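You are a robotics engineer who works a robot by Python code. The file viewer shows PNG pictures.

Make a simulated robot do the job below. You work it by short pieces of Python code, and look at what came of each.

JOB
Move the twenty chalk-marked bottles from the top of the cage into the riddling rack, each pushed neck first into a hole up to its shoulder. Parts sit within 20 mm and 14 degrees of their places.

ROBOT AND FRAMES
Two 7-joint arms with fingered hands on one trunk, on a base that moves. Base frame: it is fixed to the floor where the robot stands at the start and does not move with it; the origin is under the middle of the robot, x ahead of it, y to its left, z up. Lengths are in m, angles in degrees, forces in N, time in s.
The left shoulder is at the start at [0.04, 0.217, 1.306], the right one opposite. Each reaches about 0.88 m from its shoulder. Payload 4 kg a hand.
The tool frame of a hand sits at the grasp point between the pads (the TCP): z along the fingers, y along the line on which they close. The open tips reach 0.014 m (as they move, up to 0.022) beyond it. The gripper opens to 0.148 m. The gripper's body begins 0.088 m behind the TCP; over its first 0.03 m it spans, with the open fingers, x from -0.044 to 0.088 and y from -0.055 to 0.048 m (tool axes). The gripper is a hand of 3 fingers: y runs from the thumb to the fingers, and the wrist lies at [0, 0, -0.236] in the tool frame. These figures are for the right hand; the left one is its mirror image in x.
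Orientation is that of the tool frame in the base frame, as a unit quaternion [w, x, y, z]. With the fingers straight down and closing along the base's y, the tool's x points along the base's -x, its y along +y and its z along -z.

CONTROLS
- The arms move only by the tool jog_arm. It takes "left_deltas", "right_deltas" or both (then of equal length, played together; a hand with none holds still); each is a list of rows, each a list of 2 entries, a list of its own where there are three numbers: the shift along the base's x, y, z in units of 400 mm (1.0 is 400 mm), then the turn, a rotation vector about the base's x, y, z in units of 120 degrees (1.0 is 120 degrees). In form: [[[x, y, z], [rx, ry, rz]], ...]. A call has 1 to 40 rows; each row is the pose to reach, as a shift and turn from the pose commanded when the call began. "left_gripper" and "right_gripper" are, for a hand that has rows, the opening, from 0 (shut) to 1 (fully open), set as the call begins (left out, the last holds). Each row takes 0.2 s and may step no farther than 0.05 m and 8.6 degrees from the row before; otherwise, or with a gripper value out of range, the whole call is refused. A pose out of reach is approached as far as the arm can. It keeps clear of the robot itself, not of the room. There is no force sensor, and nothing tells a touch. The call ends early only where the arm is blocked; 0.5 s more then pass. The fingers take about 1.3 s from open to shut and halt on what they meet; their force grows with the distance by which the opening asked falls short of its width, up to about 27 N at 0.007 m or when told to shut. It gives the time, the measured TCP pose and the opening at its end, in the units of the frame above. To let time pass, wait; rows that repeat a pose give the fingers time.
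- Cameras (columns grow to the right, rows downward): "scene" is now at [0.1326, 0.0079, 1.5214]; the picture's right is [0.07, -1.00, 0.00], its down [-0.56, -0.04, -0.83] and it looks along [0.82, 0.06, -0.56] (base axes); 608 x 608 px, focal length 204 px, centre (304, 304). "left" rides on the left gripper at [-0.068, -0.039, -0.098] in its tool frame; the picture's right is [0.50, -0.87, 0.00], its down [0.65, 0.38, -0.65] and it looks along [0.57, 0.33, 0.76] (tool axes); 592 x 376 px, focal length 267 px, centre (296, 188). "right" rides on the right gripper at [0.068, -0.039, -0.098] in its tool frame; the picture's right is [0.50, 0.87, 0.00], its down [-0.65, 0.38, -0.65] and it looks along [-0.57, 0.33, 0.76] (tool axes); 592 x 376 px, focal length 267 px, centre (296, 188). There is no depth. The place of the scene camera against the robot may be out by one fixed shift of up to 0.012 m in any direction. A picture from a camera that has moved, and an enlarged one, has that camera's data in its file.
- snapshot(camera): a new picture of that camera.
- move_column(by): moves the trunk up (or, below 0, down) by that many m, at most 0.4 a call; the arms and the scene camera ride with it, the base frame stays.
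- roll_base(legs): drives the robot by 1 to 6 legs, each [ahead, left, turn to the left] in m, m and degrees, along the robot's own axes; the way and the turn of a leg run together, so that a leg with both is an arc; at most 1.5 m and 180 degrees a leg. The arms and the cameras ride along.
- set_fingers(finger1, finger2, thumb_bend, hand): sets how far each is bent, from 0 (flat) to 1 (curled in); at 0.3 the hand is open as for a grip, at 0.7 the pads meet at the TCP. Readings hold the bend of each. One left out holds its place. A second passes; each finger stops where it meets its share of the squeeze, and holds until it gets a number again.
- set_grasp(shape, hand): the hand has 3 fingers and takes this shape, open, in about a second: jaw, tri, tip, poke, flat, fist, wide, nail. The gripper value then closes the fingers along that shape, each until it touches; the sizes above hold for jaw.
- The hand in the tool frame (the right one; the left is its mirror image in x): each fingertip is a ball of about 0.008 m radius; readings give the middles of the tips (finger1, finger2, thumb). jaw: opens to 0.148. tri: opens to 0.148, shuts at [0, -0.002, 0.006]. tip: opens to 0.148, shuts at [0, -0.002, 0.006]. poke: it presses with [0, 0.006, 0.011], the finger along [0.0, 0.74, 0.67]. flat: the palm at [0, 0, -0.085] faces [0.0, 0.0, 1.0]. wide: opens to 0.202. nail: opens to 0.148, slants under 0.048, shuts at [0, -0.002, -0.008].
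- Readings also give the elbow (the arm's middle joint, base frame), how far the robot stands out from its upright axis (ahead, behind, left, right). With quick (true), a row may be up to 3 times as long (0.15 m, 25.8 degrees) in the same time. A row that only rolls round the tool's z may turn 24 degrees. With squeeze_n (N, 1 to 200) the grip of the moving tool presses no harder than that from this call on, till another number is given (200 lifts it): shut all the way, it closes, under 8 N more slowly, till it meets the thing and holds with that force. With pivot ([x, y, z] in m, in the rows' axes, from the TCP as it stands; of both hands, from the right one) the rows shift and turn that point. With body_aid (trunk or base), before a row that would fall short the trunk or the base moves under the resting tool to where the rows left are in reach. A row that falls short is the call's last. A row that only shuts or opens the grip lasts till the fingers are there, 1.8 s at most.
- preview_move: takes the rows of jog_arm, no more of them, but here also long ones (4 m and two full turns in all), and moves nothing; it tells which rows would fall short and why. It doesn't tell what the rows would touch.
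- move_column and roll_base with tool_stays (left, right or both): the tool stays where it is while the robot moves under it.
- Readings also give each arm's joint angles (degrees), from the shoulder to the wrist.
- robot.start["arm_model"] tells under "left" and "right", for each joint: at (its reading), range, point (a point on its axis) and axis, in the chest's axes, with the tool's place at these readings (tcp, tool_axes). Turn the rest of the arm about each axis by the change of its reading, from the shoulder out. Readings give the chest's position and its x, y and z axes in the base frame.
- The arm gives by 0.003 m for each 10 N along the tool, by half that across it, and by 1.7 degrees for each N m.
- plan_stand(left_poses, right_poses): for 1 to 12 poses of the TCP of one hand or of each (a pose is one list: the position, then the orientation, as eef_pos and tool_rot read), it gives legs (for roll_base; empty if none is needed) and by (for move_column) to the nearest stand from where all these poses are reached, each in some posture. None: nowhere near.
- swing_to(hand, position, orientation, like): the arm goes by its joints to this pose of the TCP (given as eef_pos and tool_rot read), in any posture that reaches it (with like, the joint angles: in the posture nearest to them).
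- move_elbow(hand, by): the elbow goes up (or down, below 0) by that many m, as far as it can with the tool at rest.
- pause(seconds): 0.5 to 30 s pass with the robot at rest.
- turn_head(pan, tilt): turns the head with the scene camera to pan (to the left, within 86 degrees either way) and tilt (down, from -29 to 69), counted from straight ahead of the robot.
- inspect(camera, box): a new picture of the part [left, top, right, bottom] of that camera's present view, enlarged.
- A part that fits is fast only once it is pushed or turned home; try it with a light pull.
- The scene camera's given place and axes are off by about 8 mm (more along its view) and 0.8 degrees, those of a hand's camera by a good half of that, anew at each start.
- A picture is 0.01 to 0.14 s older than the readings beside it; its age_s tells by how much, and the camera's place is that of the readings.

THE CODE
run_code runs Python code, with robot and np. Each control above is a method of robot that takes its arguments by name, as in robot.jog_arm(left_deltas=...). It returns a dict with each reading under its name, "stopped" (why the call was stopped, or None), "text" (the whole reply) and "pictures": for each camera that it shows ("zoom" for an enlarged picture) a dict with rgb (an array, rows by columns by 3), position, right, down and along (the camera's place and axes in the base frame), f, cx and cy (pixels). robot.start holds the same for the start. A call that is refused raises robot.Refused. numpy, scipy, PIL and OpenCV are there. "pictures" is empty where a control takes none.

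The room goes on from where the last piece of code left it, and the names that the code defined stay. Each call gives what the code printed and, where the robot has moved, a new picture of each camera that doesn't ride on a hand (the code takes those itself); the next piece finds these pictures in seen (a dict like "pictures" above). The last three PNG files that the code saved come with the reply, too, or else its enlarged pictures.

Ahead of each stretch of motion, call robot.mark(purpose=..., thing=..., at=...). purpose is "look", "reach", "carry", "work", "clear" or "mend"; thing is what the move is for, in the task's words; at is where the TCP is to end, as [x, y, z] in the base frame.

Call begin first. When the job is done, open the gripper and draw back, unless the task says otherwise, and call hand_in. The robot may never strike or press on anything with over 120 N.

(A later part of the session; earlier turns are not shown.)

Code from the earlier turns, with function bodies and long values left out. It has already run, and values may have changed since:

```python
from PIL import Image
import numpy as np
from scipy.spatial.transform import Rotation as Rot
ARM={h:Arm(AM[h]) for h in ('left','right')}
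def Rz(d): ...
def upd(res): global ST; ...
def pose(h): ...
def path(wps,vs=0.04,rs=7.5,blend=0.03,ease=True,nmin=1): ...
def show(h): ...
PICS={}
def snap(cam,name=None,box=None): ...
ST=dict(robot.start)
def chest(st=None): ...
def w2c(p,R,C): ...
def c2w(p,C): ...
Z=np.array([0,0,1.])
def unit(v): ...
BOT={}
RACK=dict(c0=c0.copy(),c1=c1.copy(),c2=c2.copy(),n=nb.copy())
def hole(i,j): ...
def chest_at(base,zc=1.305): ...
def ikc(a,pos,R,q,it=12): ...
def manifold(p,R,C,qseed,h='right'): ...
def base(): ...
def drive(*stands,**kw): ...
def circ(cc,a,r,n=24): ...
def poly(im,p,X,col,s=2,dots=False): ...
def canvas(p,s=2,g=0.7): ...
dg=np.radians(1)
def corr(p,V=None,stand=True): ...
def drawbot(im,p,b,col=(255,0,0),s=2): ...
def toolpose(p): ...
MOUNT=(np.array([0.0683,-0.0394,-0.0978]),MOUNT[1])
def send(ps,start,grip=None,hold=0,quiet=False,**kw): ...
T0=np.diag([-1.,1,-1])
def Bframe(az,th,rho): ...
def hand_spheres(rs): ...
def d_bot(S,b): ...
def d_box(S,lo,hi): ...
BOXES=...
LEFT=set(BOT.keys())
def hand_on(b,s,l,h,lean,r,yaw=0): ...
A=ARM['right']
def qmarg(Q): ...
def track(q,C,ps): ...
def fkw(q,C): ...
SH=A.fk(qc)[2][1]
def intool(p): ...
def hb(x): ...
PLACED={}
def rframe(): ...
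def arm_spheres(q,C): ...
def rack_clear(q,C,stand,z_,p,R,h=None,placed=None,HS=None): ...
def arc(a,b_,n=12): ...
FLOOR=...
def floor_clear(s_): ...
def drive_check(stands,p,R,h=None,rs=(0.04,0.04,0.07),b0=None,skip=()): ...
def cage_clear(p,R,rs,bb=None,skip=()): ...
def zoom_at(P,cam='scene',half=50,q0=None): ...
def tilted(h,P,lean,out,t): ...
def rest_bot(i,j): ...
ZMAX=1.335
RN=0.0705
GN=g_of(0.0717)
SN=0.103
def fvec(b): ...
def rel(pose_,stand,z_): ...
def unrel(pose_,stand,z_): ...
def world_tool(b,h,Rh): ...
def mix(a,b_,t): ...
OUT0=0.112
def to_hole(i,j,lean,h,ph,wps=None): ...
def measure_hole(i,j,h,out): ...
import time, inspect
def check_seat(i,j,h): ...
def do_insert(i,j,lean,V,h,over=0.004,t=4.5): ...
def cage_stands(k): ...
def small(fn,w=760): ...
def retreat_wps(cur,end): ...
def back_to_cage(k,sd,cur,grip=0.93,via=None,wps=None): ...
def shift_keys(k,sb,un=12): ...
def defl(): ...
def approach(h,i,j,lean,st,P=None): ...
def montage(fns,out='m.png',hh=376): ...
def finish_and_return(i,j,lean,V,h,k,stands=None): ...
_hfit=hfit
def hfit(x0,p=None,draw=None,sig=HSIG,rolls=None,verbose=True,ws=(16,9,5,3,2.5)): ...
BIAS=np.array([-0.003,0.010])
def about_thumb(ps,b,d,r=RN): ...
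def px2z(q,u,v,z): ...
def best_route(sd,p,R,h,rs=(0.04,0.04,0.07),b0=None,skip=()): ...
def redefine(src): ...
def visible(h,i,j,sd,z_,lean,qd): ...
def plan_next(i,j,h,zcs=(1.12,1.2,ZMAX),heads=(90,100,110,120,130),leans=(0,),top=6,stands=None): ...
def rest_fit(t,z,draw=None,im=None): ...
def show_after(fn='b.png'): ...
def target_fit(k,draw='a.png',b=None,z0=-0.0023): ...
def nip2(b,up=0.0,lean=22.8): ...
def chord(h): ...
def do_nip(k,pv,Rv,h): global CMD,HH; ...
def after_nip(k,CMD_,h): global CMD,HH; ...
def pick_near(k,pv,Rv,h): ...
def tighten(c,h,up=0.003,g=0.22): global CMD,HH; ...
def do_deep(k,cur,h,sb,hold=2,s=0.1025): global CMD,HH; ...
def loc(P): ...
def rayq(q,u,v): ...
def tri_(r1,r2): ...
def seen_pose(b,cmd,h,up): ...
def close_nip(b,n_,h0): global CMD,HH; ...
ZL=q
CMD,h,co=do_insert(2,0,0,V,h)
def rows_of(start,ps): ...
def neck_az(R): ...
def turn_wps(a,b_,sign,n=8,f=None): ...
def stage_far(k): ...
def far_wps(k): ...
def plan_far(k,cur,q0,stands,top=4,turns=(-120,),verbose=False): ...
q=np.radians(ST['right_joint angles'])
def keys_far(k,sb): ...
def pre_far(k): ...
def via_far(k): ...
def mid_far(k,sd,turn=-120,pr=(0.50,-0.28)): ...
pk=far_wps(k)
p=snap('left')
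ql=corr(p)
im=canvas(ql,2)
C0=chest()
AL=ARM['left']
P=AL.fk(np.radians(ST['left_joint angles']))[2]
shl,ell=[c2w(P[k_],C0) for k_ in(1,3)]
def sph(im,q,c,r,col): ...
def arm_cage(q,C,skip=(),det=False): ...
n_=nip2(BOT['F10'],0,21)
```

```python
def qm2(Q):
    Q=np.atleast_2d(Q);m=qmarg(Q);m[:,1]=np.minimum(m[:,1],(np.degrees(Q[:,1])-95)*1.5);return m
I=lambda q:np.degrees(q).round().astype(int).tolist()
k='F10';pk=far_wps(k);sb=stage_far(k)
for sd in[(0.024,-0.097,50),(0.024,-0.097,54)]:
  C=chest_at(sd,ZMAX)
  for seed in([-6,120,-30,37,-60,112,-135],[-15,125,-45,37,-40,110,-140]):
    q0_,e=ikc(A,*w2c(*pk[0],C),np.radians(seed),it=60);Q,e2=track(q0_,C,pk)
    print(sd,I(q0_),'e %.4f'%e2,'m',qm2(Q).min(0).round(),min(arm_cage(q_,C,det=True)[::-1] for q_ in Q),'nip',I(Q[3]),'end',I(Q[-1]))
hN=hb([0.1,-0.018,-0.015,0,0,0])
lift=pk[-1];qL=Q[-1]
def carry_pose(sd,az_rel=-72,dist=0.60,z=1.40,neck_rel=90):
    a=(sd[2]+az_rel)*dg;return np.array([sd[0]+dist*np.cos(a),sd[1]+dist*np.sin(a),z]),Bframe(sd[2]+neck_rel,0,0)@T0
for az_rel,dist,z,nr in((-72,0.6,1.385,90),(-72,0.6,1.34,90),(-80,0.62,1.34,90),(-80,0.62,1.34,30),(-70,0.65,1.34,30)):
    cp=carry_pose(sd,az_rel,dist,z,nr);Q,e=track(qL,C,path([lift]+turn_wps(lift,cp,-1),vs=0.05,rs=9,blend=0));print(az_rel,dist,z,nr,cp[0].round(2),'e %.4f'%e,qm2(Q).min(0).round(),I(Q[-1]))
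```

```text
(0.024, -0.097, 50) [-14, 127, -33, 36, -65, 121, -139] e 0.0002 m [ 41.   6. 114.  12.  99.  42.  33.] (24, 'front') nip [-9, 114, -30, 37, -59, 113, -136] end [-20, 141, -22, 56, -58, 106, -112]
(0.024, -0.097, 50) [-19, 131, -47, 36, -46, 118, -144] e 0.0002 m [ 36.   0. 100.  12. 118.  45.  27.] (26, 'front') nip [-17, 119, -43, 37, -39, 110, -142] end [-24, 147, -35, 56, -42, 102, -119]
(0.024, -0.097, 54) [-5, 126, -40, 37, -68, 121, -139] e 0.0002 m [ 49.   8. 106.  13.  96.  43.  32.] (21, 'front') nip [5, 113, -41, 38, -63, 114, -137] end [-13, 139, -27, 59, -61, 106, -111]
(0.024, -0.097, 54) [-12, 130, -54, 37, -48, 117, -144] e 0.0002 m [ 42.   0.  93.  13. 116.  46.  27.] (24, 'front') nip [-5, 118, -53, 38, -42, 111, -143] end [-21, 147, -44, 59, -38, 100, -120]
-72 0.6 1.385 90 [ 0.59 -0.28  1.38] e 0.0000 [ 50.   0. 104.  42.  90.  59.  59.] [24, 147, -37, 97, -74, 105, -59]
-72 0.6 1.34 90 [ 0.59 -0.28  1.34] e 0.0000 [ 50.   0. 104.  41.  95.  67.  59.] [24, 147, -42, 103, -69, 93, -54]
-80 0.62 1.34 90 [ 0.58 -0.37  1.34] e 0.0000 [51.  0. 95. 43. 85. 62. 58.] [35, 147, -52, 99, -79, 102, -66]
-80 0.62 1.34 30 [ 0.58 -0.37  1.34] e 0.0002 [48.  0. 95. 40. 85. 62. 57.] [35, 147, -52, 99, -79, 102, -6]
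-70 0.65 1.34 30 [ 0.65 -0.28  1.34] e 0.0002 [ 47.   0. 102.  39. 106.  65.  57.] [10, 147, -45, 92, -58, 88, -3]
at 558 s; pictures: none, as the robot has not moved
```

```python
w=retreat_wps(CMD,CMD)[:3];r_=robot.preview_move(right_deltas=rows_of(CMD,w));print(r_['text'][:900]);print([k_ for k_ in r_ if k_ not in ST])
sd=(0.024,-0.097,52);C=chest_at(sd,ZMAX);q0_,e=ikc(A,*w2c(*pk[0],C),np.radians([-8,124,-30,37,-68,118,-138]),it=60);Q,e2=track(q0_,C,pk);qL=Q[-1];print(I(q0_),I(qL),qm2(Q).min(0).round(),min(arm_cage(q_,C,det=True)[::-1] for q_ in Q))
def approach_far(h,i,j,lean,st,up=0.07,tilt=0):
    ex,eu,n=rframe();P=hole(i,j);pre=tilted(h,P+ex*BIAS[0]+eu*BIAS[1],lean,OUT0,tilt);w=(pre[0]+eu*up+n*0.03,pre[1])
    return [st]+turn_wps(st,w,-1,10,f=lambda t:t**1.6)+[pre]
def eval_rack(h,i,j,q0,sd,lean,pl,up=0.07,tilt=0,fam=2,full=False):
    C=chest_at(sd,ZMAX);pin=tilted(h,hole(i,j),lean,-0.005,tilt);d=np.linalg.norm(pin[0]-pin[1][:,2]*0.236-c2w(SH,C))
    if d>0.63: return None
    ps=path(approach_far(h,i,j,lean,fkw(q0,C),up,tilt),vs=0.08,rs=14,blend=0,ease=False);n1=len(ps);ps+=[tilted(h,hole(i,j),lean,0.05,tilt),pin,tilted(h,hole(i,j),lean,-0.005,4.5)]
    Q,e=track(q0,C,ps)
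    if e>0.002: return None
    m=(qm2 if fam==2 else qmarg)(Q[2:]);o=[int(m.min()),int(m.min(0).argmin()+1),sd,lean,I(Q[-2])]
    if full:
        cl={}
        for k_,(q_,(p,R)) in enumerate(zip(Q,ps)):
            c=rack_clear(q_,C,sd,ZMAX,p,R,h,pl)
            if k_>=n1: c.pop('bboard')
            for kk,v in c.items(): cl[kk]=min(cl.get(kk,999),int(v*1000))
        o+=[cl,visible(h,i,j,sd,ZMAX,lean,I(Q[-2]))]
    return o
pl={t:rest_bot(*t) for t in PLACED}
for i,j in((1,4),(1,2),(1,0),(0,4),(0,2),(0,0)):
    R_=[eval_rack(hN,i,j,qL,(-0.405,0.487,hd),lean,pl) for hd in(130,140,150,160,170,180,190,200) for lean in(0,-15,15)];R_=sorted([r for r in R_ if r],key=lambda t:-t[0]+abs(t[3])*0.2)
    print((i,j),R_[:2],eval_rack(hN,i,j,qL,R_[0][2],R_[0][3],pl,full=True)[5:] if R_ else None)
```

```text
every row is in reach
right fingertips at the last pose, as now bent (base frame): [[-0.722, 0.978, 0.942], [-0.722, 1.008, 0.927], [-0.628, 0.996, 0.934]]
['every row is in reach', 'right fingertips at the last pose, as now bent (base frame)']
[-9, 126, -33, 37, -70, 122, -138] [-16, 138, -21, 58, -64, 107, -110] [ 46.   9. 114.  13.  94.  42.  33.] (22, 'front')
(1, 4) [[0, 2, (-0.405, 0.487, 140), 0, [-64, 117, -16, 67, -37, 77, 65]], [0, 2, (-0.405, 0.487, 150), 0, [-30, 103, -44, 69, -48, 77, 68]]] [{'board': 50, 'hbody': 249, 'bbody': 200, 'barm': 121, 'bboard': 21, 'placed': 75}, {'mark': 0.0, 'rim': 0.0, 'holes': 1.0}]
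(1, 2) [[0, 2, (-0.405, 0.487, 160), 0, [-53, 115, -22, 79, -29, 67, 86]], [0, 2, (-0.405, 0.487, 170), 0, [-22, 107, -55, 81, -32, 66, 84]]] [{'board': 50, 'hbody': 189, 'bbody': 153, 'barm': 121, 'bboard': 21, 'placed': 75}, {'mark': 0.17, 'rim': 0.31, 'holes': 0.4}]
(1, 0) [[0, 1, (-0.405, 0.487, 180), 0, [-66, 116, -17, 63, -14, 77, 88]], [0, 2, (-0.405, 0.487, 190), 0, [-40, 104, -43, 65, -18, 76, 86]]] [{'board': 50, 'hbody': 246, 'bbody': 219, 'barm': 120, 'bboard': 21, 'placed': 75}, {'mark': 1.0, 'rim': 1.0, 'holes': 0.0}]
(0, 4) [[0, 2, (-0.405, 0.487, 140), 0, [-63, 124, -25, 39, -42, 116, 40]], [0, 2, (-0.405, 0.487, 150), 0, [-41, 112, -42, 45, -49, 112, 43]]] [{'board': 52, 'hbody': 286, 'bbody': 228, 'barm': 99, 'bboard': 21, 'placed': 236}, {'mark': 0.0, 'rim': 0.0, 'holes': 1.0}]
(0, 2) [[0, 2, (-0.405, 0.487, 150), 0, [-60, 132, -16, 52, -36, 106, 68]], [0, 2, (-0.405, 0.487, 160), 0, [-44, 122, -33, 59, -35, 101, 68]]] [{'board': 52, 'hbody': 260, 'bbody': 197, 'barm': 109, 'bboard': 21, 'placed': 236}, {'mark': 1.0, 'rim': 1.0, 'holes': 0.8}]
(0, 0) [[0, 2, (-0.405, 0.487, 190), 0, [-37, 107, -54, 37, -28, 118, 66]], [1, 2, (-0.405, 0.487, 190), -15, [-21, 109, -75, 48, -7, 106, 64]]] [{'board': 52, 'hbody': 286, 'bbody': 229, 'barm': 92, 'bboard': 21, 'placed': 236}, {'mark': 0.0, 'rim': 0.46, 'holes': 0.0}]
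at 561 s; pictures: scene
```

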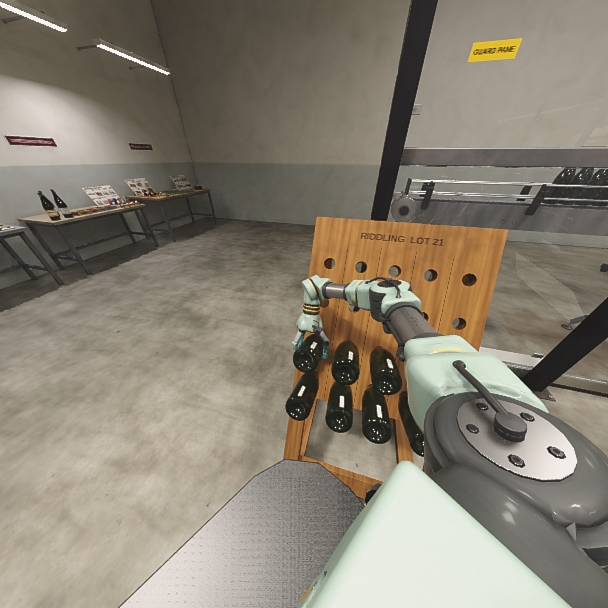

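```python
z=snap('scene',box=(200,420,400,608));qz=corr(z);Image.fromarray(canvas(qz,1)).save('a.png');ZP=qz
for u,v in((838,0),(1050,750)):
    o,d=rayq(ZL,u/2,v/2);t=(0.32-o[0])/d[0];print('cage bottom edge',(o+d*t).round(3))
k='F10'
def nipk(k,up=0.0): return nip2(BOT[k],up,20.5 if k=='F10' else 22.8)
redefine(inspect.getsource(far_wps).replace("n_=nip2(b)","n_=nipk(k)").replace("nip2(b,0.011)","nipk(k,0.011)"))
redefine(inspect.getsource(plan_far).replace("dm>0.636","dm>0.641"))
for pr in((0.50,-0.28),(0.55,-0.2)):
    mid_far.__defaults__=(-120,pr)
    for r_ in plan_far('F10',CMD,q,[(x,-0.099,hd) for x in(0.035,0.045) for hd in(33,36,39,42)],10,turns=(-130,),verbose=True): print(pr,r_)
```

```text
cage bottom edge [ 0.32  -0.149  0.423]
cage bottom edge [ 0.32  -0.357  0.629]
(0.5, -0.28) (0.2, 6, 3, (0.045, -0.099, 33), -130, 19, 0.638, [127, 63, -128, 40, -97, 120, -124])
(0.5, -0.28) (-2.4, 2, 3, (0.035, -0.099, 36), -130, 20, 0.639, [129, 65, -132, 36, -98, 122, -128])
(0.5, -0.28) (-4.7, 3, 3, (0.045, -0.099, 36), -130, 16, 0.63, [133, 68, -132, 43, -100, 121, -123])
(0.5, -0.28) (-7.3, 0, 3, (0.035, -0.099, 39), -130, 15, 0.632, [136, 70, -135, 40, -102, 124, -127])
(0.5, -0.28) (-10.9, 0, 3, (0.045, -0.099, 39), -130, 9, 0.623, [140, 72, -136, 46, -105, 123, -123])
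(0.5, -0.28) (-12.7, 0, 3, (0.035, -0.099, 42), -130, 4, 0.628, [143, 75, -135, 42, -111, 128, -127])
(0.5, -0.28) (-17.3, 0, 3, (0.045, -0.099, 42), -130, -4, 0.619, [147, 77, -135, 48, -115, 129, -125])
(0.55, -0.2) (0.4, 6, 3, (0.045, -0.099, 33), -130, 19, 0.638, [127, 63, -128, 40, -97, 121, -124])
(0.55, -0.2) (-2.2, 3, 3, (0.035, -0.099, 36), -130, 20, 0.639, [129, 65, -131, 36, -98, 122, -128])
(0.55, -0.2) (-5.0, 3, 3, (0.045, -0.099, 36), -130, 15, 0.63, [133, 68, -132, 43, -100, 121, -123])
(0.55, -0.2) (-7.3, 0, 3, (0.035, -0.099, 39), -130, 15, 0.632, [136, 70, -135, 40, -102, 124, -127])
(0.55, -0.2) (-10.9, 0, 3, (0.045, -0.099, 39), -130, 9, 0.623, [140, 72, -136, 46, -105, 123, -123])
(0.55, -0.2) (-12.8, 0, 3, (0.035, -0.099, 42), -130, 4, 0.628, [143, 75, -135, 42, -111, 128, -127])
(0.55, -0.2) (-16.9, 0, 3, (0.045, -0.099, 42), -130, -3, 0.619, [147, 77, -135, 48, -115, 129, -125])
at 563 s; pictures: a.png
```

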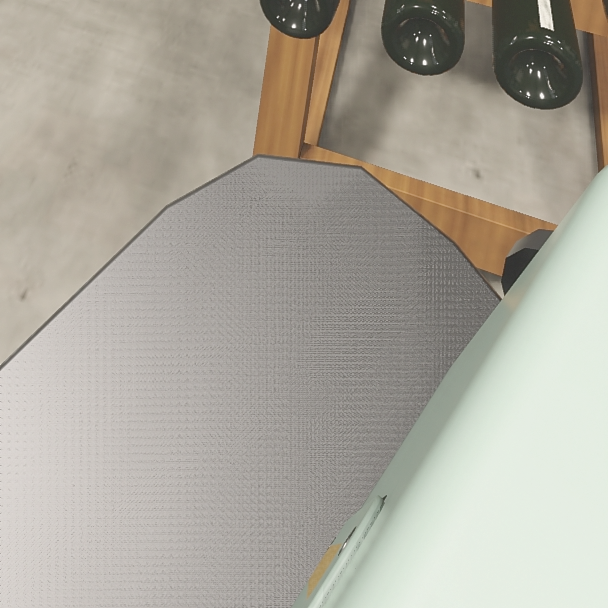

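```python
for u,v in((167,207),(257,155),(362,167),(455,243),(0,370)):
    P=px2z(ZP,u,v,ST['chest position'][2]-0.13);print((Rz(base()[2]).T@(P-np.r_[base()[:2],0]))[:2].round(3),end=' ')
print()
sdF=(0.024,-0.096,52);CF=chest_at(sdF,ZMAX);b=BOT['F10']
TRV=hand_on(b,SN+0.03,-0.064,0.122,4,RN);print('travel',TRV[0].round(3),np.linalg.norm(TRV[0]-TRV[1][:,2]*0.236-c2w(SH,CF)))
qN,e=ikc(A,*w2c(*nipk('F10'),CF),np.radians([-4,114,-33,38,-63,113,-136]),it=60);pk=far_wps('F10')
Qb,e=track(qN,CF,[pk[2],pk[1],pk[0],TRV]);qT=Qb[-1];print(I(qN),I(qT),e)
Q,e=track(qT,CF,path([TRV]+pk,vs=0.03,rs=6,blend=0));print(e,qm2(Q).min(0).round(),min(arm_cage(q_,CF,det=True)[::-1] for q_ in Q),I(Q[-1]))
sd0=tuple(base());z0=ST['chest position'][2];C0=chest();end=unrel(rel(TRV,sdF,ZMAX),sd0,z0);print('end',end[0].round(3))
ex,eu,n=rframe();w=retreat_wps(CMD,CMD)[:3];w.append((w[-1][0]+np.array([0.03,-0.01,0.10]),mix(w[-1],(0,Bframe(110,0,0)@T0),0.6)[1]))
Q1,e=track(np.radians(ST['right_joint angles']),C0,path(w));q1=Q1[-1];print(I(q1),w[-1][0].round(3))
for t in np.linspace(0,1,9):
    q_=q1+(qT-q1)*t;p_,R_=fkw(q_,C0);c=rack_clear(q_,C0,sd0,z0,p_,R_,None,HS=hand_spheres([0.076]*3));print(p_.round(2),'tilt %.0f'%np.degrees(np.arccos(-R_[2,2])),{k_:int(v*1000) for k_,v in c.items()})
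def best_route(sd,p,R,h,rs=(0.04,0.04,0.07),b0=None,skip=(),need=18):
    b0=base() if b0 is None else np.array(b0,float);c=[];lim=min(0.015,floor_clear(b0[:2])-0.0005,floor_clear(np.array(sd[:2]))-0.0005)
    cage_end=b0 if b0[1]<0.3 and b0[0]>-0.25 else np.array(sd,float);rack_end=np.array(sd,float) if cage_end is b0 else b0
    for x in(-0.22,-0.28,-0.34,-0.40,-0.46,-0.52,-0.58):
        for fy in(0,0.15,0.3,0.6):
            for fh in(0,0.15,0.3,0.5):
                v=np.array([x,cage_end[1]+(rack_end[1]-cage_end[1])*fy,cage_end[2]+(rack_end[2]-cage_end[2])*fh])
                T=sum(np.hypot(np.linalg.norm((a-b_)[:2])/0.25,abs(a[2]-b_[2])/35) for a,b_ in((b0,v),(v,np.array(sd))));c.append((T,tuple(v)))
    c.sort();c=[(0,None)]+c
    for T,v in c:
        route=[sd] if v is None else[v,sd]
        if min(floor_clear(t[:2]) for a,b_ in zip([b0]+route[:-1],route) for t in arc(a,b_,30))<lim: continue
        dc=drive_check(route,p,R,h,rs,b0,skip)
        if min(v_ for k_,v_ in dc.items() if k_ not in('floor','b_top','top'))>=need and min(dc.get('b_top',99),dc.get('top',99))>=12: return route,dc
    raise RuntimeError('no route')
FLOOR[5]=([0.316,-0.5],[1.2,0.7])
print(best_route(sdF,end[0]+Z*(ZMAX-z0),end[1],None,[0.076]*3,need=30))
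```

```text
[ 0.211 -0.075] [ 0.201 -0.115] [ 0.166 -0.147] [ 0.122 -0.158] [ 0.211 -0.005] 
travel [ 0.749 -0.342  1.388] 0.6233301600378929
[-2, 114, -35, 39, -63, 112, -135] [-8, 132, -37, 42, -69, 121, -137] 0.00012304864969716023
3.357554018705316e-05 [ 45.   8. 111.  14.  96.  43.  33.] (24, 'front') [-16, 139, -24, 58, -61, 106, -111]
end [-0.338  1.142  1.254]
[100, 67, -92, 93, -118, 123, 120] [-0.664  0.979  1.035]
[-0.66  0.98  1.03] tilt 10 {'board': 182, 'hbody': 267, 'placed': 131}
[-0.6   0.99  0.99] tilt 22 {'board': 165, 'hbody': 270, 'placed': 84}
[-0.52  1.01  0.96] tilt 31 {'board': 120, 'hbody': 295, 'placed': 62}
[-0.44  1.02  0.96] tilt 34 {'board': 96, 'hbody': 314, 'placed': 50}
[-0.37  1.04  0.98] tilt 33 {'board': 88, 'hbody': 350, 'placed': 84}
[-0.31  1.06  1.03] tilt 28 {'board': 98, 'hbody': 332, 'placed': 139}
[-0.27  1.09  1.1 ] tilt 21 {'board': 126, 'hbody': 330, 'placed': 209}
[-0.28  1.11  1.18] tilt 12 {'board': 157, 'hbody': 349, 'placed': 289}
[-0.34  1.14  1.26] tilt 4 {'board': 154, 'hbody': 387, 'placed': 359}
([(np.float64(-0.46), np.float64(0.05102999999999999), np.float64(100.2)), (0.024, -0.096, 52)], {'floor': 13, 'front': 94, 'side': 44, 'low': 50, 'top': 55})
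at 563 s; pictures: none, as the robot has not moved
```

```python
mid_far.__defaults__=(-120,(0.52,-0.24));q=np.radians(ST['right_joint angles'])
for r_ in plan_far('F10',CMD,q,[(0.055,y,hd) for y in(-0.1,-0.08,-0.06,-0.04) for hd in(27,30,33,36,39,42)],30,turns=(-130,)): print(r_)
```

```text
(2.4, 8, 3, (0.055, -0.08, 30), -130, 22, 0.636, [124, 61, -127, 38, -96, 121, -127])
(1.5, 5, 3, (0.055, -0.06, 30), -130, 26, 0.639, [124, 60, -129, 33, -96, 124, -133])
(-0.1, 9, 4, (0.055, -0.1, 30), -130, 15, 0.637, [124, 61, -125, 42, -96, 119, -121])
(-2.1, 4, 3, (0.055, -0.08, 33), -130, 19, 0.629, [130, 66, -130, 42, -98, 121, -125])
(-2.9, 2, 3, (0.055, -0.06, 33), -130, 22, 0.634, [130, 65, -133, 37, -98, 123, -131])
(-3.9, 7, 3, (0.055, -0.1, 33), -130, 11, 0.629, [130, 66, -128, 46, -98, 119, -120])
(-7.3, 0, 3, (0.055, -0.04, 36), -130, 17, 0.637, [135, 69, -134, 35, -106, 128, -137])
(-7.4, 0, 3, (0.055, -0.06, 36), -130, 17, 0.63, [137, 70, -135, 40, -104, 125, -130])
(-8.5, 1, 3, (0.055, -0.08, 36), -130, 14, 0.624, [137, 70, -135, 45, -102, 122, -124])
(-9.2, 3, 3, (0.055, -0.1, 36), -130, 8, 0.621, [137, 70, -133, 49, -101, 121, -120])
(-9.7, 0, 3, (0.055, -0.04, 39), -130, 12, 0.634, [142, 74, -134, 37, -115, 132, -138])
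(-12.6, 0, 3, (0.055, -0.04, 42), -130, 6, 0.632, [150, 79, -133, 39, -128, 139, -141])
(-12.8, 0, 3, (0.055, -0.06, 39), -130, 6, 0.626, [143, 75, -135, 43, -113, 129, -131])
(-14.9, 0, 3, (0.055, -0.08, 39), -130, 2, 0.619, [144, 75, -135, 47, -110, 127, -125])
(-15.5, 0, 3, (0.055, -0.1, 39), -130, 1, 0.614, [144, 75, -136, 51, -107, 124, -120])
(-19.3, 0, 3, (0.055, -0.06, 42), -130, -7, 0.624, [151, 80, -134, 45, -126, 136, -134])
(-21.9, 0, 3, (0.055, -0.1, 42), -130, -12, 0.61, [152, 80, -136, 53, -119, 130, -122])
(-22.4, 0, 3, (0.055, -0.08, 42), -130, -13, 0.616, [152, 80, -135, 49, -122, 133, -128])
at 563 s; pictures: none, as the robot has not moved
```

```python
FLOOR[5]=([0.345,-0.5],[1.2,0.7])
def keys_far(k,sb):
    b=BOT[k];a=b['ax'];c0=b['base']+a*0.1;c1=sb['base']+sb['ax']*0.1;d=c1-c0;d[2]=0
    if k=='F10': return [(c0+Z*0.016+a*0.005,0.5,-1),(c0+d*0.02+Z*0.05+a*0.018,1,-7),(c0+d*0.13+Z*0.09+a*0.03,1,-12),(c0+d*0.33+Z*0.108+a*0.03,1,-14),(c0+d*0.68+Z*0.11+a*0.018,1,-14),(c0+d*0.94+Z*0.103+a*0.005,1,-14),(c1+Z*0.016+a*0.001,0.5,-14),(c1-Z*0.001,0,-14)]
    return [(c0+Z*0.016,0.5,0),(c0+d*0.1+Z*0.032,1,-2),(c0+d*0.5+Z*0.038,1,-6),(c0+d*0.88+Z*0.032,1,-10),(c1+Z*0.016,0.5,-11.5),(c1-Z*0.001,0,-12)]
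def stage_far(k):
    if k=='F10': return dict(base=(BOT['F9']['base']+BOT['F8']['base'])/2+Z*0.0734+BOT[k]['ax']*0.008,ax=unit(BOT['F9']['ax']+BOT['F8']['ax']))
    b=BOT[k];return dict(base=b['base']+fvec(b)*0.095,ax=b['ax'])
def pre_far(k):
    b=BOT[k]
    if k=='F10': return hand_on(b,SN+0.02,-0.052,0.088,8,RN)
    return hand_on(b,SN+0.004,-0.042,0.10,16,RN)
def via_far(k): return hand_on(BOT[k],SN+0.007,-0.044,0.045,17,RN) if k=='F10' else nip2(BOT[k],0.034,21)
pk=far_wps('F10')
for sd in[(0.048,-0.09,32),(0.048,-0.09,34)]:
    C=chest_at(sd,ZMAX);print(sd,int(floor_clear(np.array(sd[:2]))*1000),[round(float(np.linalg.norm(p-R[:,2]*0.236-c2w(SH,C))),3) for p,R in pk])
    for pr in((0.52,-0.24),(0.6,-0.3),(0.45,-0.35),(0.6,-0.1)):
        mid_far.__defaults__=(-120,pr);print('  ',pr,plan_far('F10',CMD,q,[sd],3,turns=(-130,),verbose=True))
mid_far.__defaults__=(-120,(0.52,-0.24));sd=(0.048,-0.09,33);C=chest_at(sd,ZMAX)
mid=mid_far('F10',sd,-130);end=unrel(rel(mid,sd,ZMAX),sd0,z0);w=retreat_wps(CMD,end)[:3]
Q1,e1=track(q,C0,path(w+turn_wps(w[-1],end,1),vs=0.06,rs=11,blend=0,ease=False));Q2,e2=track(Q1[-1],C,path([mid]+turn_wps(mid,pk[0],1),vs=0.06,rs=11,blend=0,ease=False)+pk)
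for q_ in Q2[-16:]: print(I(q_),arm_cage(q_,C,det=True),arm_spheres(q_,C)[2,:3].round(3))
```

```text
(0.048, -0.09, 32) 19 [0.627, 0.628, 0.631, 0.628, 0.628, 0.624, 0.621, 0.621, 0.624, 0.629, 0.624, 0.616, 0.615, 0.609]
   (0.52, -0.24) [(1.8, 8, 3, (0.048, -0.09, 32), -130, 20, 0.631, [126, 62, -128, 39, -97, 121, -126])]
   (0.6, -0.3) [(2.4, 8, 3, (0.048, -0.09, 32), -130, 20, 0.631, [126, 62, -127, 39, -97, 121, -126])]
   (0.45, -0.35) [(2.0, 7, 3, (0.048, -0.09, 32), -130, 21, 0.631, [126, 62, -128, 39, -96, 121, -126])]
   (0.6, -0.1) [(2.3, 8, 3, (0.048, -0.09, 32), -130, 20, 0.631, [126, 62, -127, 39, -97, 121, -126])]
(0.048, -0.09, 34) 19 [0.623, 0.625, 0.627, 0.624, 0.625, 0.62, 0.617, 0.617, 0.619, 0.624, 0.619, 0.611, 0.609, 0.604]
   (0.52, -0.24) [(-1.5, 5, 3, (0.048, -0.09, 34), -130, 18, 0.627, [130, 65, -130, 41, -98, 121, -125])]
   (0.6, -0.3) [(-1.0, 6, 3, (0.048, -0.09, 34), -130, 18, 0.627, [130, 65, -130, 41, -99, 121, -125])]
   (0.45, -0.35) [(-1.3, 5, 3, (0.048, -0.09, 34), -130, 19, 0.627, [130, 65, -131, 41, -98, 121, -125])]
   (0.6, -0.1) [(-1.0, 6, 3, (0.048, -0.09, 34), -130, 18, 0.627, [130, 65, -130, 41, -99, 121, -125])]
[143, 58, -136, 53, -111, 130, -106] ('front', 38) [ 0.486 -0.42   1.491]
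[141, 55, -141, 40, -109, 133, -129] ('front', 38) [ 0.496 -0.401  1.493]
[141, 55, -141, 40, -109, 133, -129] ('front', 38) [ 0.496 -0.401  1.493]
[133, 61, -133, 39, -102, 126, -127] ('front', 30) [ 0.503 -0.423  1.451]
[129, 62, -130, 37, -98, 123, -128] ('right', 26) [ 0.509 -0.423  1.436]
[128, 64, -129, 40, -97, 121, -125] ('right', 19) [ 0.507 -0.429  1.43 ]
[130, 63, -131, 39, -100, 124, -126] ('front', 28) [ 0.506 -0.426  1.44 ]
[137, 60, -136, 43, -106, 129, -126] ('front', 33) [ 0.498 -0.42   1.467]
[142, 55, -140, 45, -110, 135, -126] ('front', 39) [ 0.491 -0.405  1.497]
[142, 51, -139, 45, -110, 137, -124] ('front', 41) [ 0.493 -0.384  1.512]
[137, 47, -135, 43, -108, 135, -120] ('front', 40) [ 0.504 -0.352  1.515]
[133, 43, -132, 40, -106, 133, -117] ('front', 38) [ 0.515 -0.323  1.511]
[132, 44, -130, 43, -105, 130, -112] ('front', 37) [ 0.518 -0.327  1.504]
[131, 47, -128, 48, -105, 126, -107] ('front', 35) [ 0.519 -0.34   1.495]
[130, 44, -130, 48, -108, 127, -106] ('front', 36) [ 0.522 -0.323  1.499]
[135, 44, -132, 52, -109, 131, -107] ('front', 40) [ 0.509 -0.332  1.518]
at 563 s; pictures: none, as the robot has not moved
```

```python
def back_to_far(k,sd,cur,turn=-105,grip=0.93):
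    global CMD
    sd0=tuple(base());z0=ST['chest position'][2];mid=mid_far(k,sd,turn);end=unrel(rel(mid,sd,ZMAX),sd0,z0)
    w=retreat_wps(cur,end)[:3];w=w+turn_wps(w[-1],end,1);ps=path(w,vs=0.046,rs=8.2,blend=0.03)
    ps=[mix(cur,w[0],t) for t in(0.05,0.2,0.6,1.0)]+[mix(w[0],ps[0],0.4)]+ps
    C=chest();Q,e=track(np.radians(ST['right_joint angles']),C,ps);cl={}
    for n_,(q_,(p_,R_)) in enumerate(zip(Q,ps)):
        for kk,v in rack_clear(q_,C,sd0,z0,p_,R_,None,HS=hand_spheres([0.076]*3),placed={t:b for t,b in PLACED.items() if n_>8 or t!=list(PLACED)[-1]}).items(): cl[kk]=min(cl.get(kk,999),int(v*1000))
    route,dc=best_route(sd,end[0]+Z*(ZMAX-z0),end[1],None,[0.076]*3,need=25)
    print('rows',len(ps),'e %.4f'%e,'margin',qmarg(Q).min().round(),cl,np.round(route,2).tolist(),dc)
    assert e<0.002 and cl['board']>12 and cl['hbody']>20 and cl['placed']>2
    robot.mark(purpose='clear',thing='chalk-marked bottle in the rack',at=end[0].tolist())
    res=send(ps,cur,grip=grip);assert not res['stopped'],res['stopped']
    PICS['after']=snap('scene');PICS['afterz']=zoom_at(hole(*list(PLACED)[-1])+RACK['n']*0.1,half=80)
    robot.mark(purpose='reach',thing='next chalk-marked bottle on the cage',at=nipk(k)[0].tolist())
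    if z0<ZMAX-0.02: res=upd(robot.move_column(by=round(min(ST['trunk travel left (down, up)'][1],ZMAX-z0),3)))
    res=drive(*route);assert not res['stopped'],res['stopped']
    show('right');show_after()
def reach_far(k,go_=True):
    global CMD
    st=pose('right');tgt=pre_far(k);tgt=(tgt[0]+Z*0.002,tgt[1]);ps=path([st]+turn_wps(st,tgt,1,f=lambda t:t),vs=0.04,rs=8.2,blend=0.02);C=chest()
    Q,e=track(np.radians(ST['right_joint angles']),C,ps+far_wps(k)[1:]);cl={}
    for p_,R_ in ps:
        for kk,v in cage_clear(p_,R_,[0.077]*3).items(): cl[kk]=min(cl.get(kk,999),v)
    dm=max(np.linalg.norm(p-R[:,2]*0.236-c2w(SH,C)) for p,R in far_wps(k));ac=min(arm_cage(q_,C,det=True)[::-1] for q_ in Q)
    pr=robot.preview_move(right_deltas=rows_of(st,ps+far_wps(k)[1:]))['text'].split('\n')[0]
    print('rows',len(ps),'e %.4f'%e,'margin',qmarg(Q).min(0).round(),'reach %.3f'%dm,ac,cl,'|',pr,'| expect',I(Q[len(ps)-1]))
    assert e<0.002 and min(cl.values())>8 and ac[0]>12 and pr.startswith('every')
    if not go_: return
    res=send(ps,st);CMD=tgt;assert not res['stopped'],res['stopped']
    print('  elbow',ST['right_elbow'])
back_to_far('F10',(0.048,-0.09,32),CMD);small('b.png',400)
reach_far('F10',False)
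```

```text
rows 22 e 0.0001 margin 34.0 {'board': 42, 'hbody': 254, 'placed': 13} [[-0.22, 0.06, 90.2], [0.05, -0.09, 32.0]] {'floor': 19, 'front': 54, 'side': 40, 'low': 50, 'top': 21}
t 569.4 p [-0.82    0.8751  1.2144] err mm [-0.9  4.1  2.9] deg [ 0.2  0.  -0. ] J [ 124   36 -102   79 -112  130   41] elbow z 1.3752 w 0.1378 bend [0.33, 0.33, 0.33] tips [[67, 38, 6], [-67, 39, 6], [0, -77, 7]]
drive [[-0.453, -0.084, -58.2], [0.002, -0.318, -58.2]] -> [ 0.0537 -0.0856 32.1   ] err [0.0057 0.0044 0.1   ] dt 6.2
right t 577.9 p [ 0.623  -0.0246  1.3469] q [0.0, -0.618, 0.786, -0.002] w 0.1378 bend [0.33, 0.33, 0.33] J [125.5, 35.6, -103.8, 78.2, -110.4, 129.3, 41.1] elbow [0.5171, -0.277, 1.5105] base [0.0537, -0.0856, 32.1] chest z 1.3321
  rest (2, 0) depth 87.7 yaw -1.2 sag 6.6 roll -18 [10, 10, 4, 3, 10, 10, 14]
rows 14 e 0.0002 margin [29. 59.  7. 12. 52. 28. 41.] reach 0.633 (21, 'right') {'front': 229, 'side': 25, 'low': 50, 'top': 16} | every row is in reach | expect [137, 52, -140, 37, -108, 133, -131]
at 578 s; pictures: scene, b.png
```

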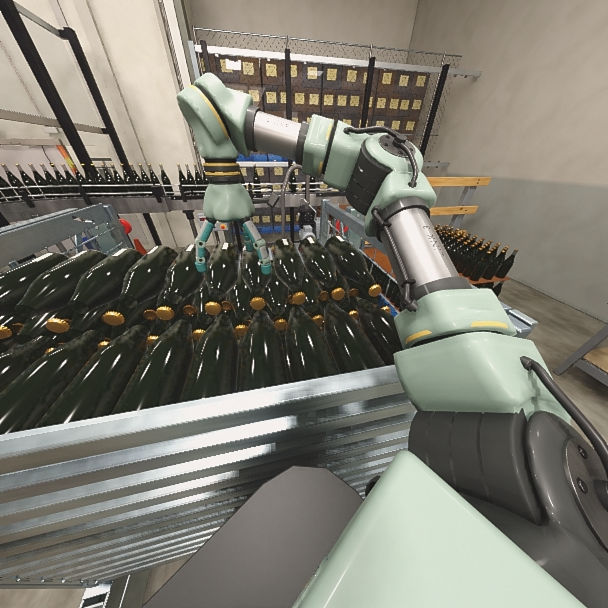

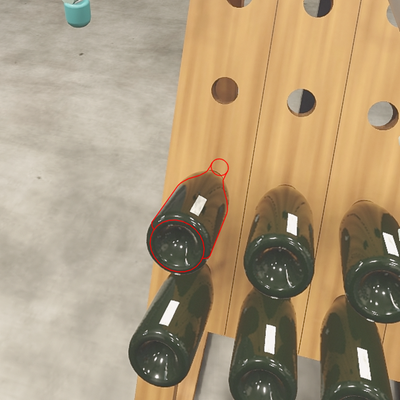

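```python
q0=corr(snap('scene'));z=zoom_at(np.array([0.76,-0.32,1.29]),half=50,q0=q0);PICS['F10z']=z;qs=corr(z);im=canvas(qs,1.0 if False else 2)
for k_ in('F8','F9','F10'): drawbot(im,qs,BOT[k_])
xs=np.array([0.4,0.9])
for zz in(1.336,1.297): poly(im,qs,np.c_[xs,-0.448+0.028*(xs-0.467),[zz,zz]],(0,255,255),2)
Image.fromarray(im).save('b.png');small('b.png',800)
reach_far('F10')
pv,Rv,h=target_fit('F10')
```

```text
rows 14 e 0.0002 margin [29. 59.  7. 12. 52. 28. 41.] reach 0.633 (21, 'right') {'front': 229, 'side': 25, 'low': 50, 'top': 16} | every row is in reach | expect [137, 52, -140, 37, -108, 133, -131]
t 581.4 p [ 0.7587 -0.3529  1.3514] err mm [-0.6  0.5  0.9] deg [ 0.1  0.1 -0.2] J [ 136   54 -131   37 -118  138 -133] elbow z 1.4903 w 0.1378 bend [0.33, 0.33, 0.33] tips [[67, 38, 6], [-67, 39, 6], [0, -77, 7]]
  elbow [0.4983, -0.3996, 1.4903]
in hand s 0.1190 y -0.0096 z 0.0730 yaw 0.20 pitch 0.85 roll -6.0 cap [-0.196  -0.009   0.0759] inl [6, 2, 6, 14, 26, 8]
  hand seen - given mm [ 4.4 -0.5 -8.6] used [ 5.5 -0.4 -4.8] deg [-0.02  0.86 -0.12]
at 581 s; pictures: scene, b.png, a.png
```

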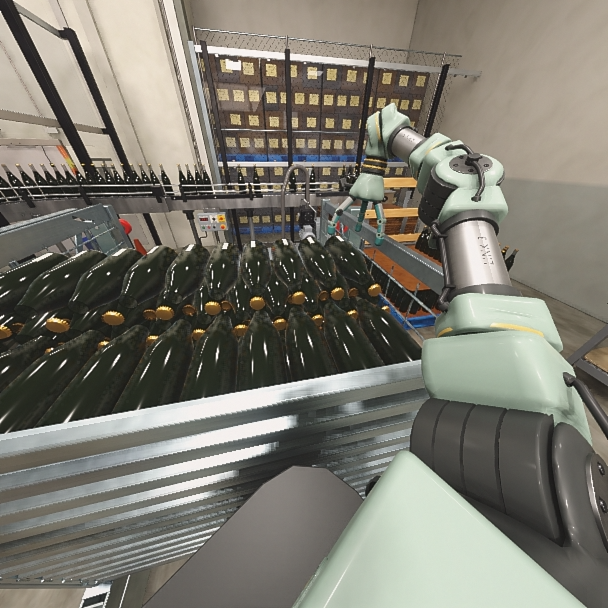

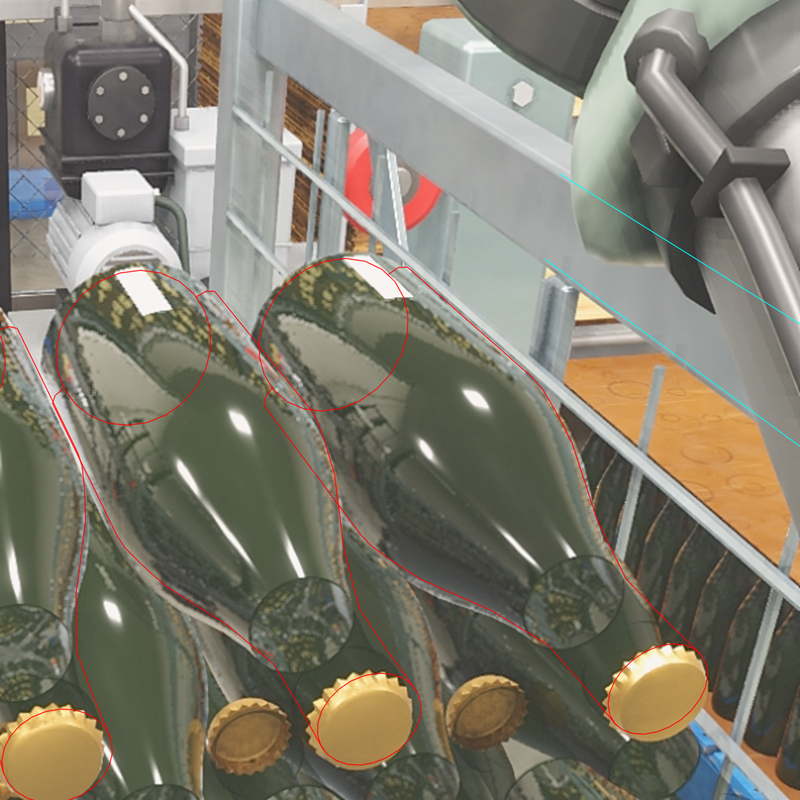

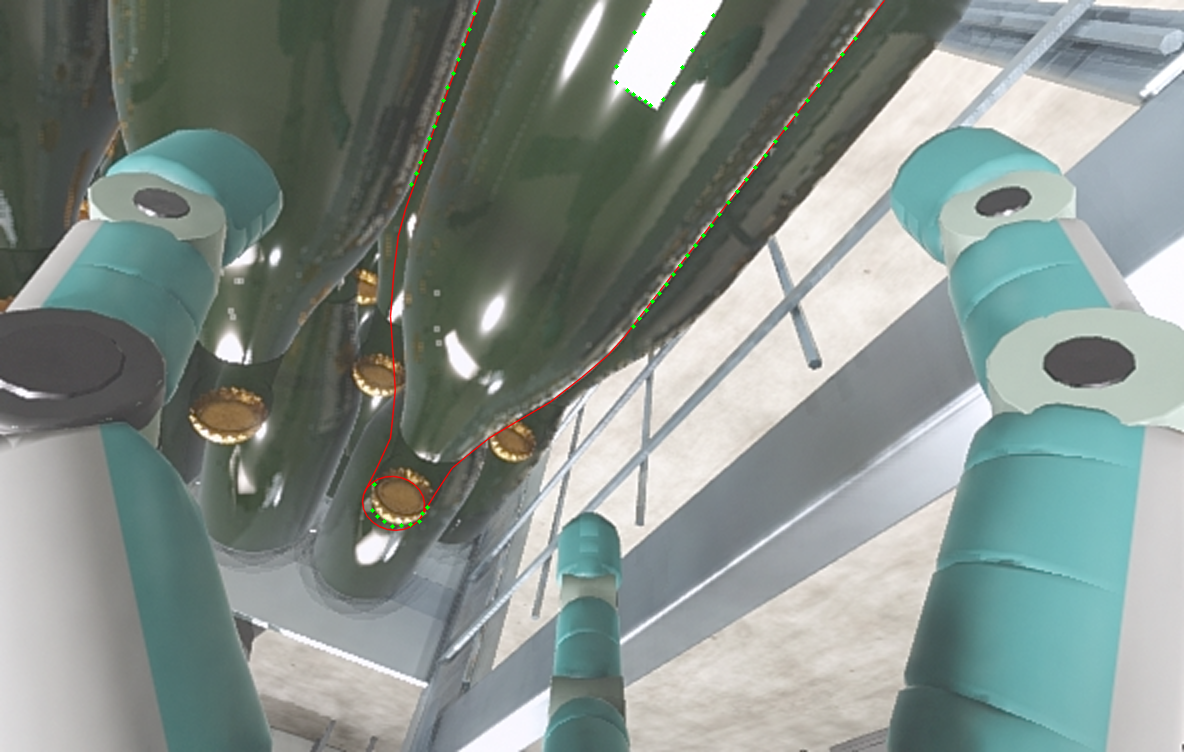

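```python
def target_fit(k,draw='a.png',b=None,z0=-0.0023):
    """hand pose from the picture of the bottle that lies in its groove"""
    b=b or BOT[k];p=snap('right');tp,tR=toolpose(p);best=None
    for dy in(0,0.003,-0.003,0.006,-0.006):
        a=tR.T@b['ax'];B0=tR.T@(b['base']-tp-Z*z0+fvec(b)*dy);s=-B0[0]/a[0];c=B0+a*s
        x0=[s,c[1],c[2],np.degrees(np.arctan(a[1]/-a[0])),np.degrees(np.arctan(a[2]/-a[0])),0];arg=(np.array([0.008,0.002,0.0008,0.3,0.12,30]),np.arange(-70,70,1.))
        h,_=_hfit(x0,p,None,*arg,False,(10,6,4,3,2.5));dz=(b['base']+b['ax']*0.1-tR@(h['base']+h['ax']*0.1)-tp)[2]-z0;sc=sum(h['inl'])-(dz/0.001)**2
        if best is None or sc>best[0]: best=(sc,x0)
    h,_=_hfit(best[1],p,draw,*arg,True,(10,6,4,3,2.5))
    rc=Rot.align_vectors([b['ax']],[tR@h['ax']])[0].as_rotvec();Rv=Rot.from_rotvec(rc*np.array([0.25,0.25,0.7])).as_matrix()@tR
    c=h['base']+h['ax']*0.1;pv=b['base']+b['ax']*0.1-Rv@c;d=unit(Rv@(c-MOUNT[0]));dz=0.4*(z0-(pv-tp)[2]);p1=pv+d*dz/d[2]
    print('  hand seen - given mm',((pv-tp)*1000).round(1),'used',((p1-tp)*1000).round(1),'deg',np.degrees(rc).round(2))
    return p1,Rv,h
pv,Rv,h=target_fit('F10')
def camw(p,w): qt=intool(p);q_=dict(qt);q_.update(position=w[0]+w[1]@qt['position'],right=w[1]@qt['right'],down=w[1]@qt['down'],along=w[1]@qt['along']);return q_
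b=BOT['F10'];f=fvec(b);qw=camw(snap('right'),(pv,Rv))
for nm,uv,zs in(('in-top',(975,385),(1.336,)),('in-top',(660,610),(1.336,)),('in-bot',(945,280),(1.30,1.296)),('in-bot',(625,580),(1.30,1.296)),('wire top',(815,365),(1.299,1.295))):
    print(nm,[loc(px2z(qw,uv[0]/2,uv[1]/2,z)).tolist() for z in zs])
Q,e=track(np.radians(ST['right_joint angles']),chest(),far_wps('F10'));print([(I(q_),arm_cage(q_,chest(),det=True)) for q_ in Q[1:5]])
```

```text
in hand s 0.1171 y -0.0067 z 0.0789 yaw 0.03 pitch -0.03 roll -8.3 cap [-0.1979 -0.0066  0.0788] inl [7, 4, 5, 16, 26, 9]
  hand seen - given mm [ 6.   1.6 -2.2] used [ 6.   1.6 -2.2] deg [ 0.   -0.03 -0.08]
in-top [[0.0792, 0.1059, 0.0638]]
in-top [[0.2152, 0.1061, 0.0638]]
in-bot [[0.0686, 0.1027, 0.0278], [0.0691, 0.1055, 0.0238]]
in-bot [[0.2562, 0.1126, 0.0278], [0.2616, 0.1157, 0.0238]]
wire top [[0.1113, 0.0953, 0.0268], [0.1129, 0.0979, 0.0228]]
[([127, 59, -122, 36, -110, 130, -130], ('front', 31)), ([122, 60, -119, 34, -106, 127, -130], ('right', 19)), ([121, 62, -117, 36, -105, 125, -128], ('right', 12)), ([124, 61, -119, 36, -107, 128, -129], ('right', 22))]
at 581 s; pictures: a.png
```

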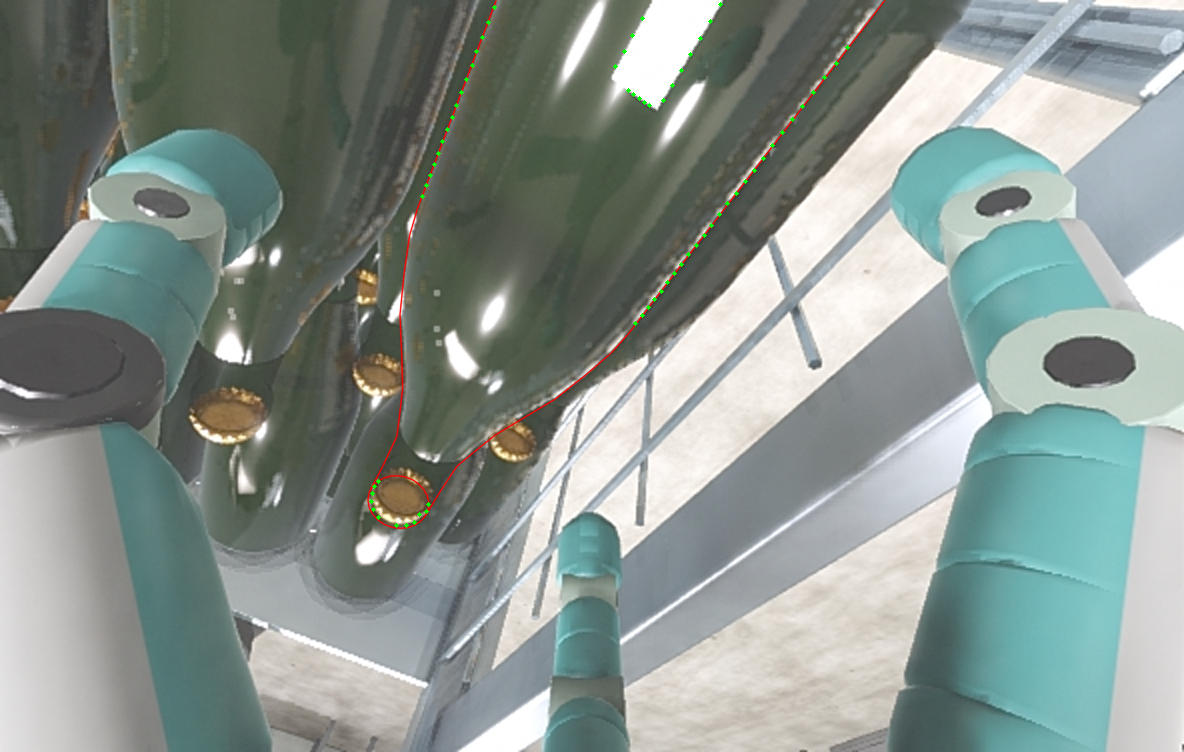

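```python
z=snap('scene',box=(380,110,560,290));qs=corr(z);im=canvas(qs,1.5 if False else 2);el=np.array(ST['right_elbow']);print(el,arm_spheres(np.radians(ST['right_joint angles']),chest())[2])
for r_,col in((0.06,(0,255,0)),(0.075,(255,0,0))): sph(im,qs,el,r_,col)
Image.fromarray(im).save('a.png');small('a.png',700)
off=pv-pose('right')[0];Q,e=track(np.radians(ST['right_joint angles']),chest(),[(p-off,R) for p,R in far_wps('F10')]);print([(I(q_),arm_cage(q_,chest(),det=True),arm_spheres(q_,chest())[2,:3].round(3).tolist()) for q_ in Q[2:5]])
```

```text
[ 0.4983 -0.3996  1.4903] [ 0.4954 -0.401   1.4867  0.075 ]
[([124, 62, -119, 38, -107, 127, -128], ('right', 17), [0.504, -0.43, 1.428]), ([123, 63, -118, 40, -106, 125, -126], ('right', 10), [0.503, -0.435, 1.422]), ([126, 62, -119, 40, -108, 128, -127], ('right', 20), [0.502, -0.432, 1.432])]
at 581 s; pictures: a.png
```

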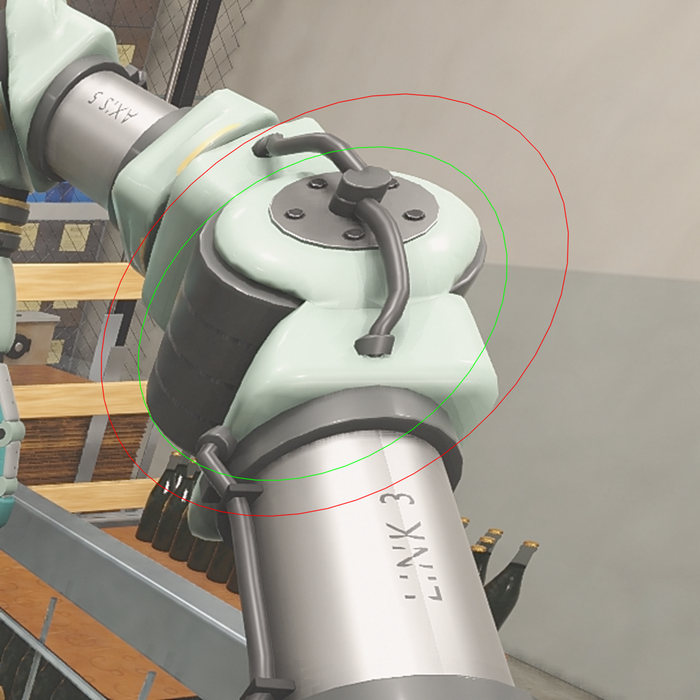

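```python
k='F10';robot.mark(purpose='reach',thing='chalk-marked bottle on the cage, far right',at=nipk(k)[0].tolist())
c2=nipk(k,0.013);ps=path([(pv,Rv),via_far(k),c2],vs=0.02,rs=5,blend=0.008)
res=send(ps,(pv,Rv),grip=GN);CMD=c2;assert not res['stopped'];print('elbow',ST['right_elbow'])
h['x'][5]-=10
h,w=seen_pose(b,c2,h,0.013);small('a.png',800)
z=zoom_at(np.array([0.62,-0.42,1.37]),half=75);Image.fromarray(canvas(corr(z),1)).save('b.png')
```

```text
t 582.9 p [ 0.775  -0.358   1.2757] err mm [-4.3 -2.9  0.6] deg [-0.3  0.4  0.1] J [ 125   62 -120   38 -107  128 -129] elbow z 1.4324 w 0.1265 bend [0.36, 0.36, 0.36] tips [[61, 36, 6], [-62, 36, 6], [1, -72, 5]]
elbow [0.5026, -0.4289, 1.4324]
in hand s 0.1025 y -0.0197 z 0.0113 yaw 0.14 pitch 0.67 roll -20.4 cap [-0.2125 -0.0192  0.0137] inl [10, 7, 7, 18, 26, 10]
  seen - wanted mm [0.5 0.4 0.7]
at 583 s; pictures: scene, a.png, b.png
```

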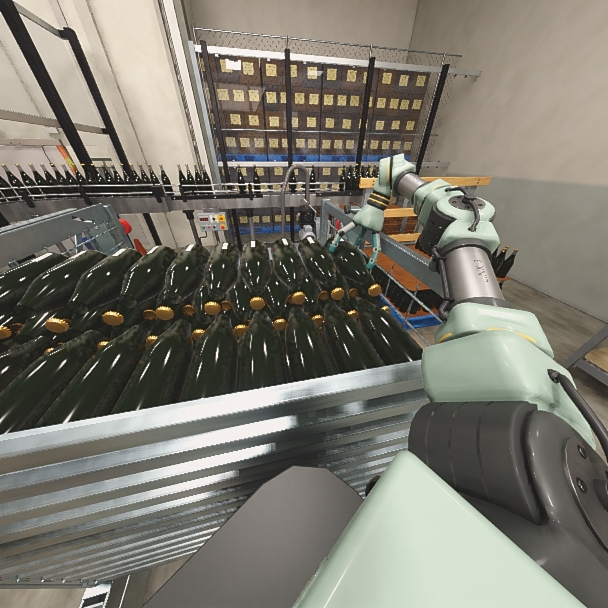

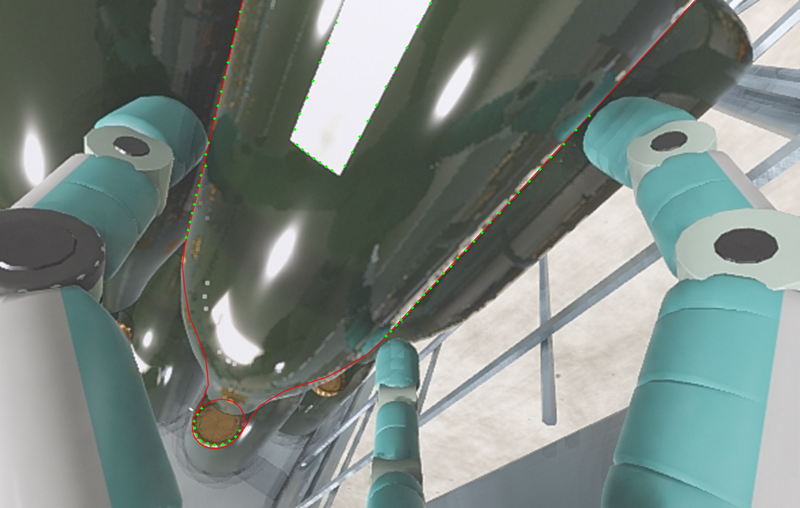

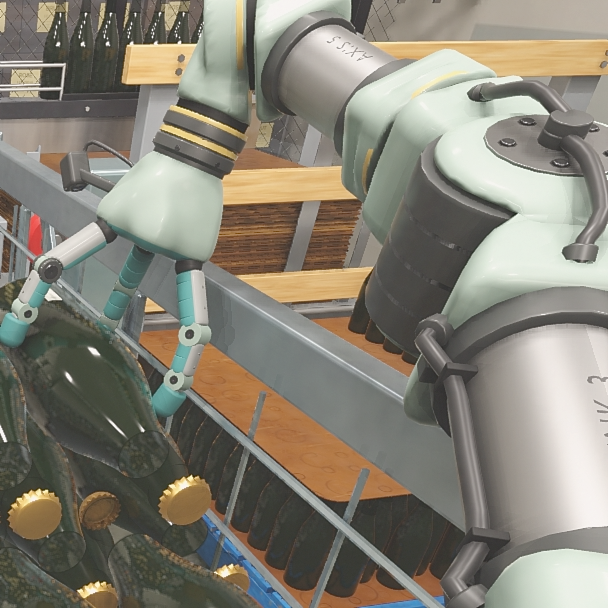

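```python
n_=nip2(b,0,21.3)
res=send([mix(w,n_,0.65),n_],w);CMD=n_;print('elbow',ST['right_elbow'])
h,w=seen_pose(b,n_,h,0)
assert h['x'][2]<0.0045
CMD,h=close_nip(b,n_,h);small('a.png',700)
```

```text
t 584.0 p [ 0.7743 -0.3542  1.2637] err mm [-5.  -1.   2.5] deg [ 0.1 -0.5 -0.2] J [ 124   65 -117   42 -105  124 -124] elbow z 1.4206 w 0.1271 bend [0.35, 0.36, 0.36] tips [[61, 36, 6], [-62, 36, 6], [0, -73, 6]]
elbow [0.4984, -0.4434, 1.4206]
in hand s 0.1030 y -0.0217 z 0.0000 yaw -0.11 pitch -0.10 roll -21.5 cap [-0.212  -0.0221 -0.0003] inl [9, 6, 7, 16, 26, 10]
  seen - wanted mm [-0.   0.7  3.1]
  close1 585.4 [0.49, 0.4, 0.38] [2.5, -0.2]
  close2 586.6 [0.57, 0.54, 0.41] [11.1, 8.1] [0.0029 0.0045 0.0046]
in hand s 0.1016 y -0.0210 z -0.0012 yaw -0.53 pitch 0.31 roll -21.7 cap [-0.2133 -0.023  -0.0001] inl [10, 6, 7, 13, 25, 8]
  chord mm -5.4
at 587 s; pictures: scene, a.png
```

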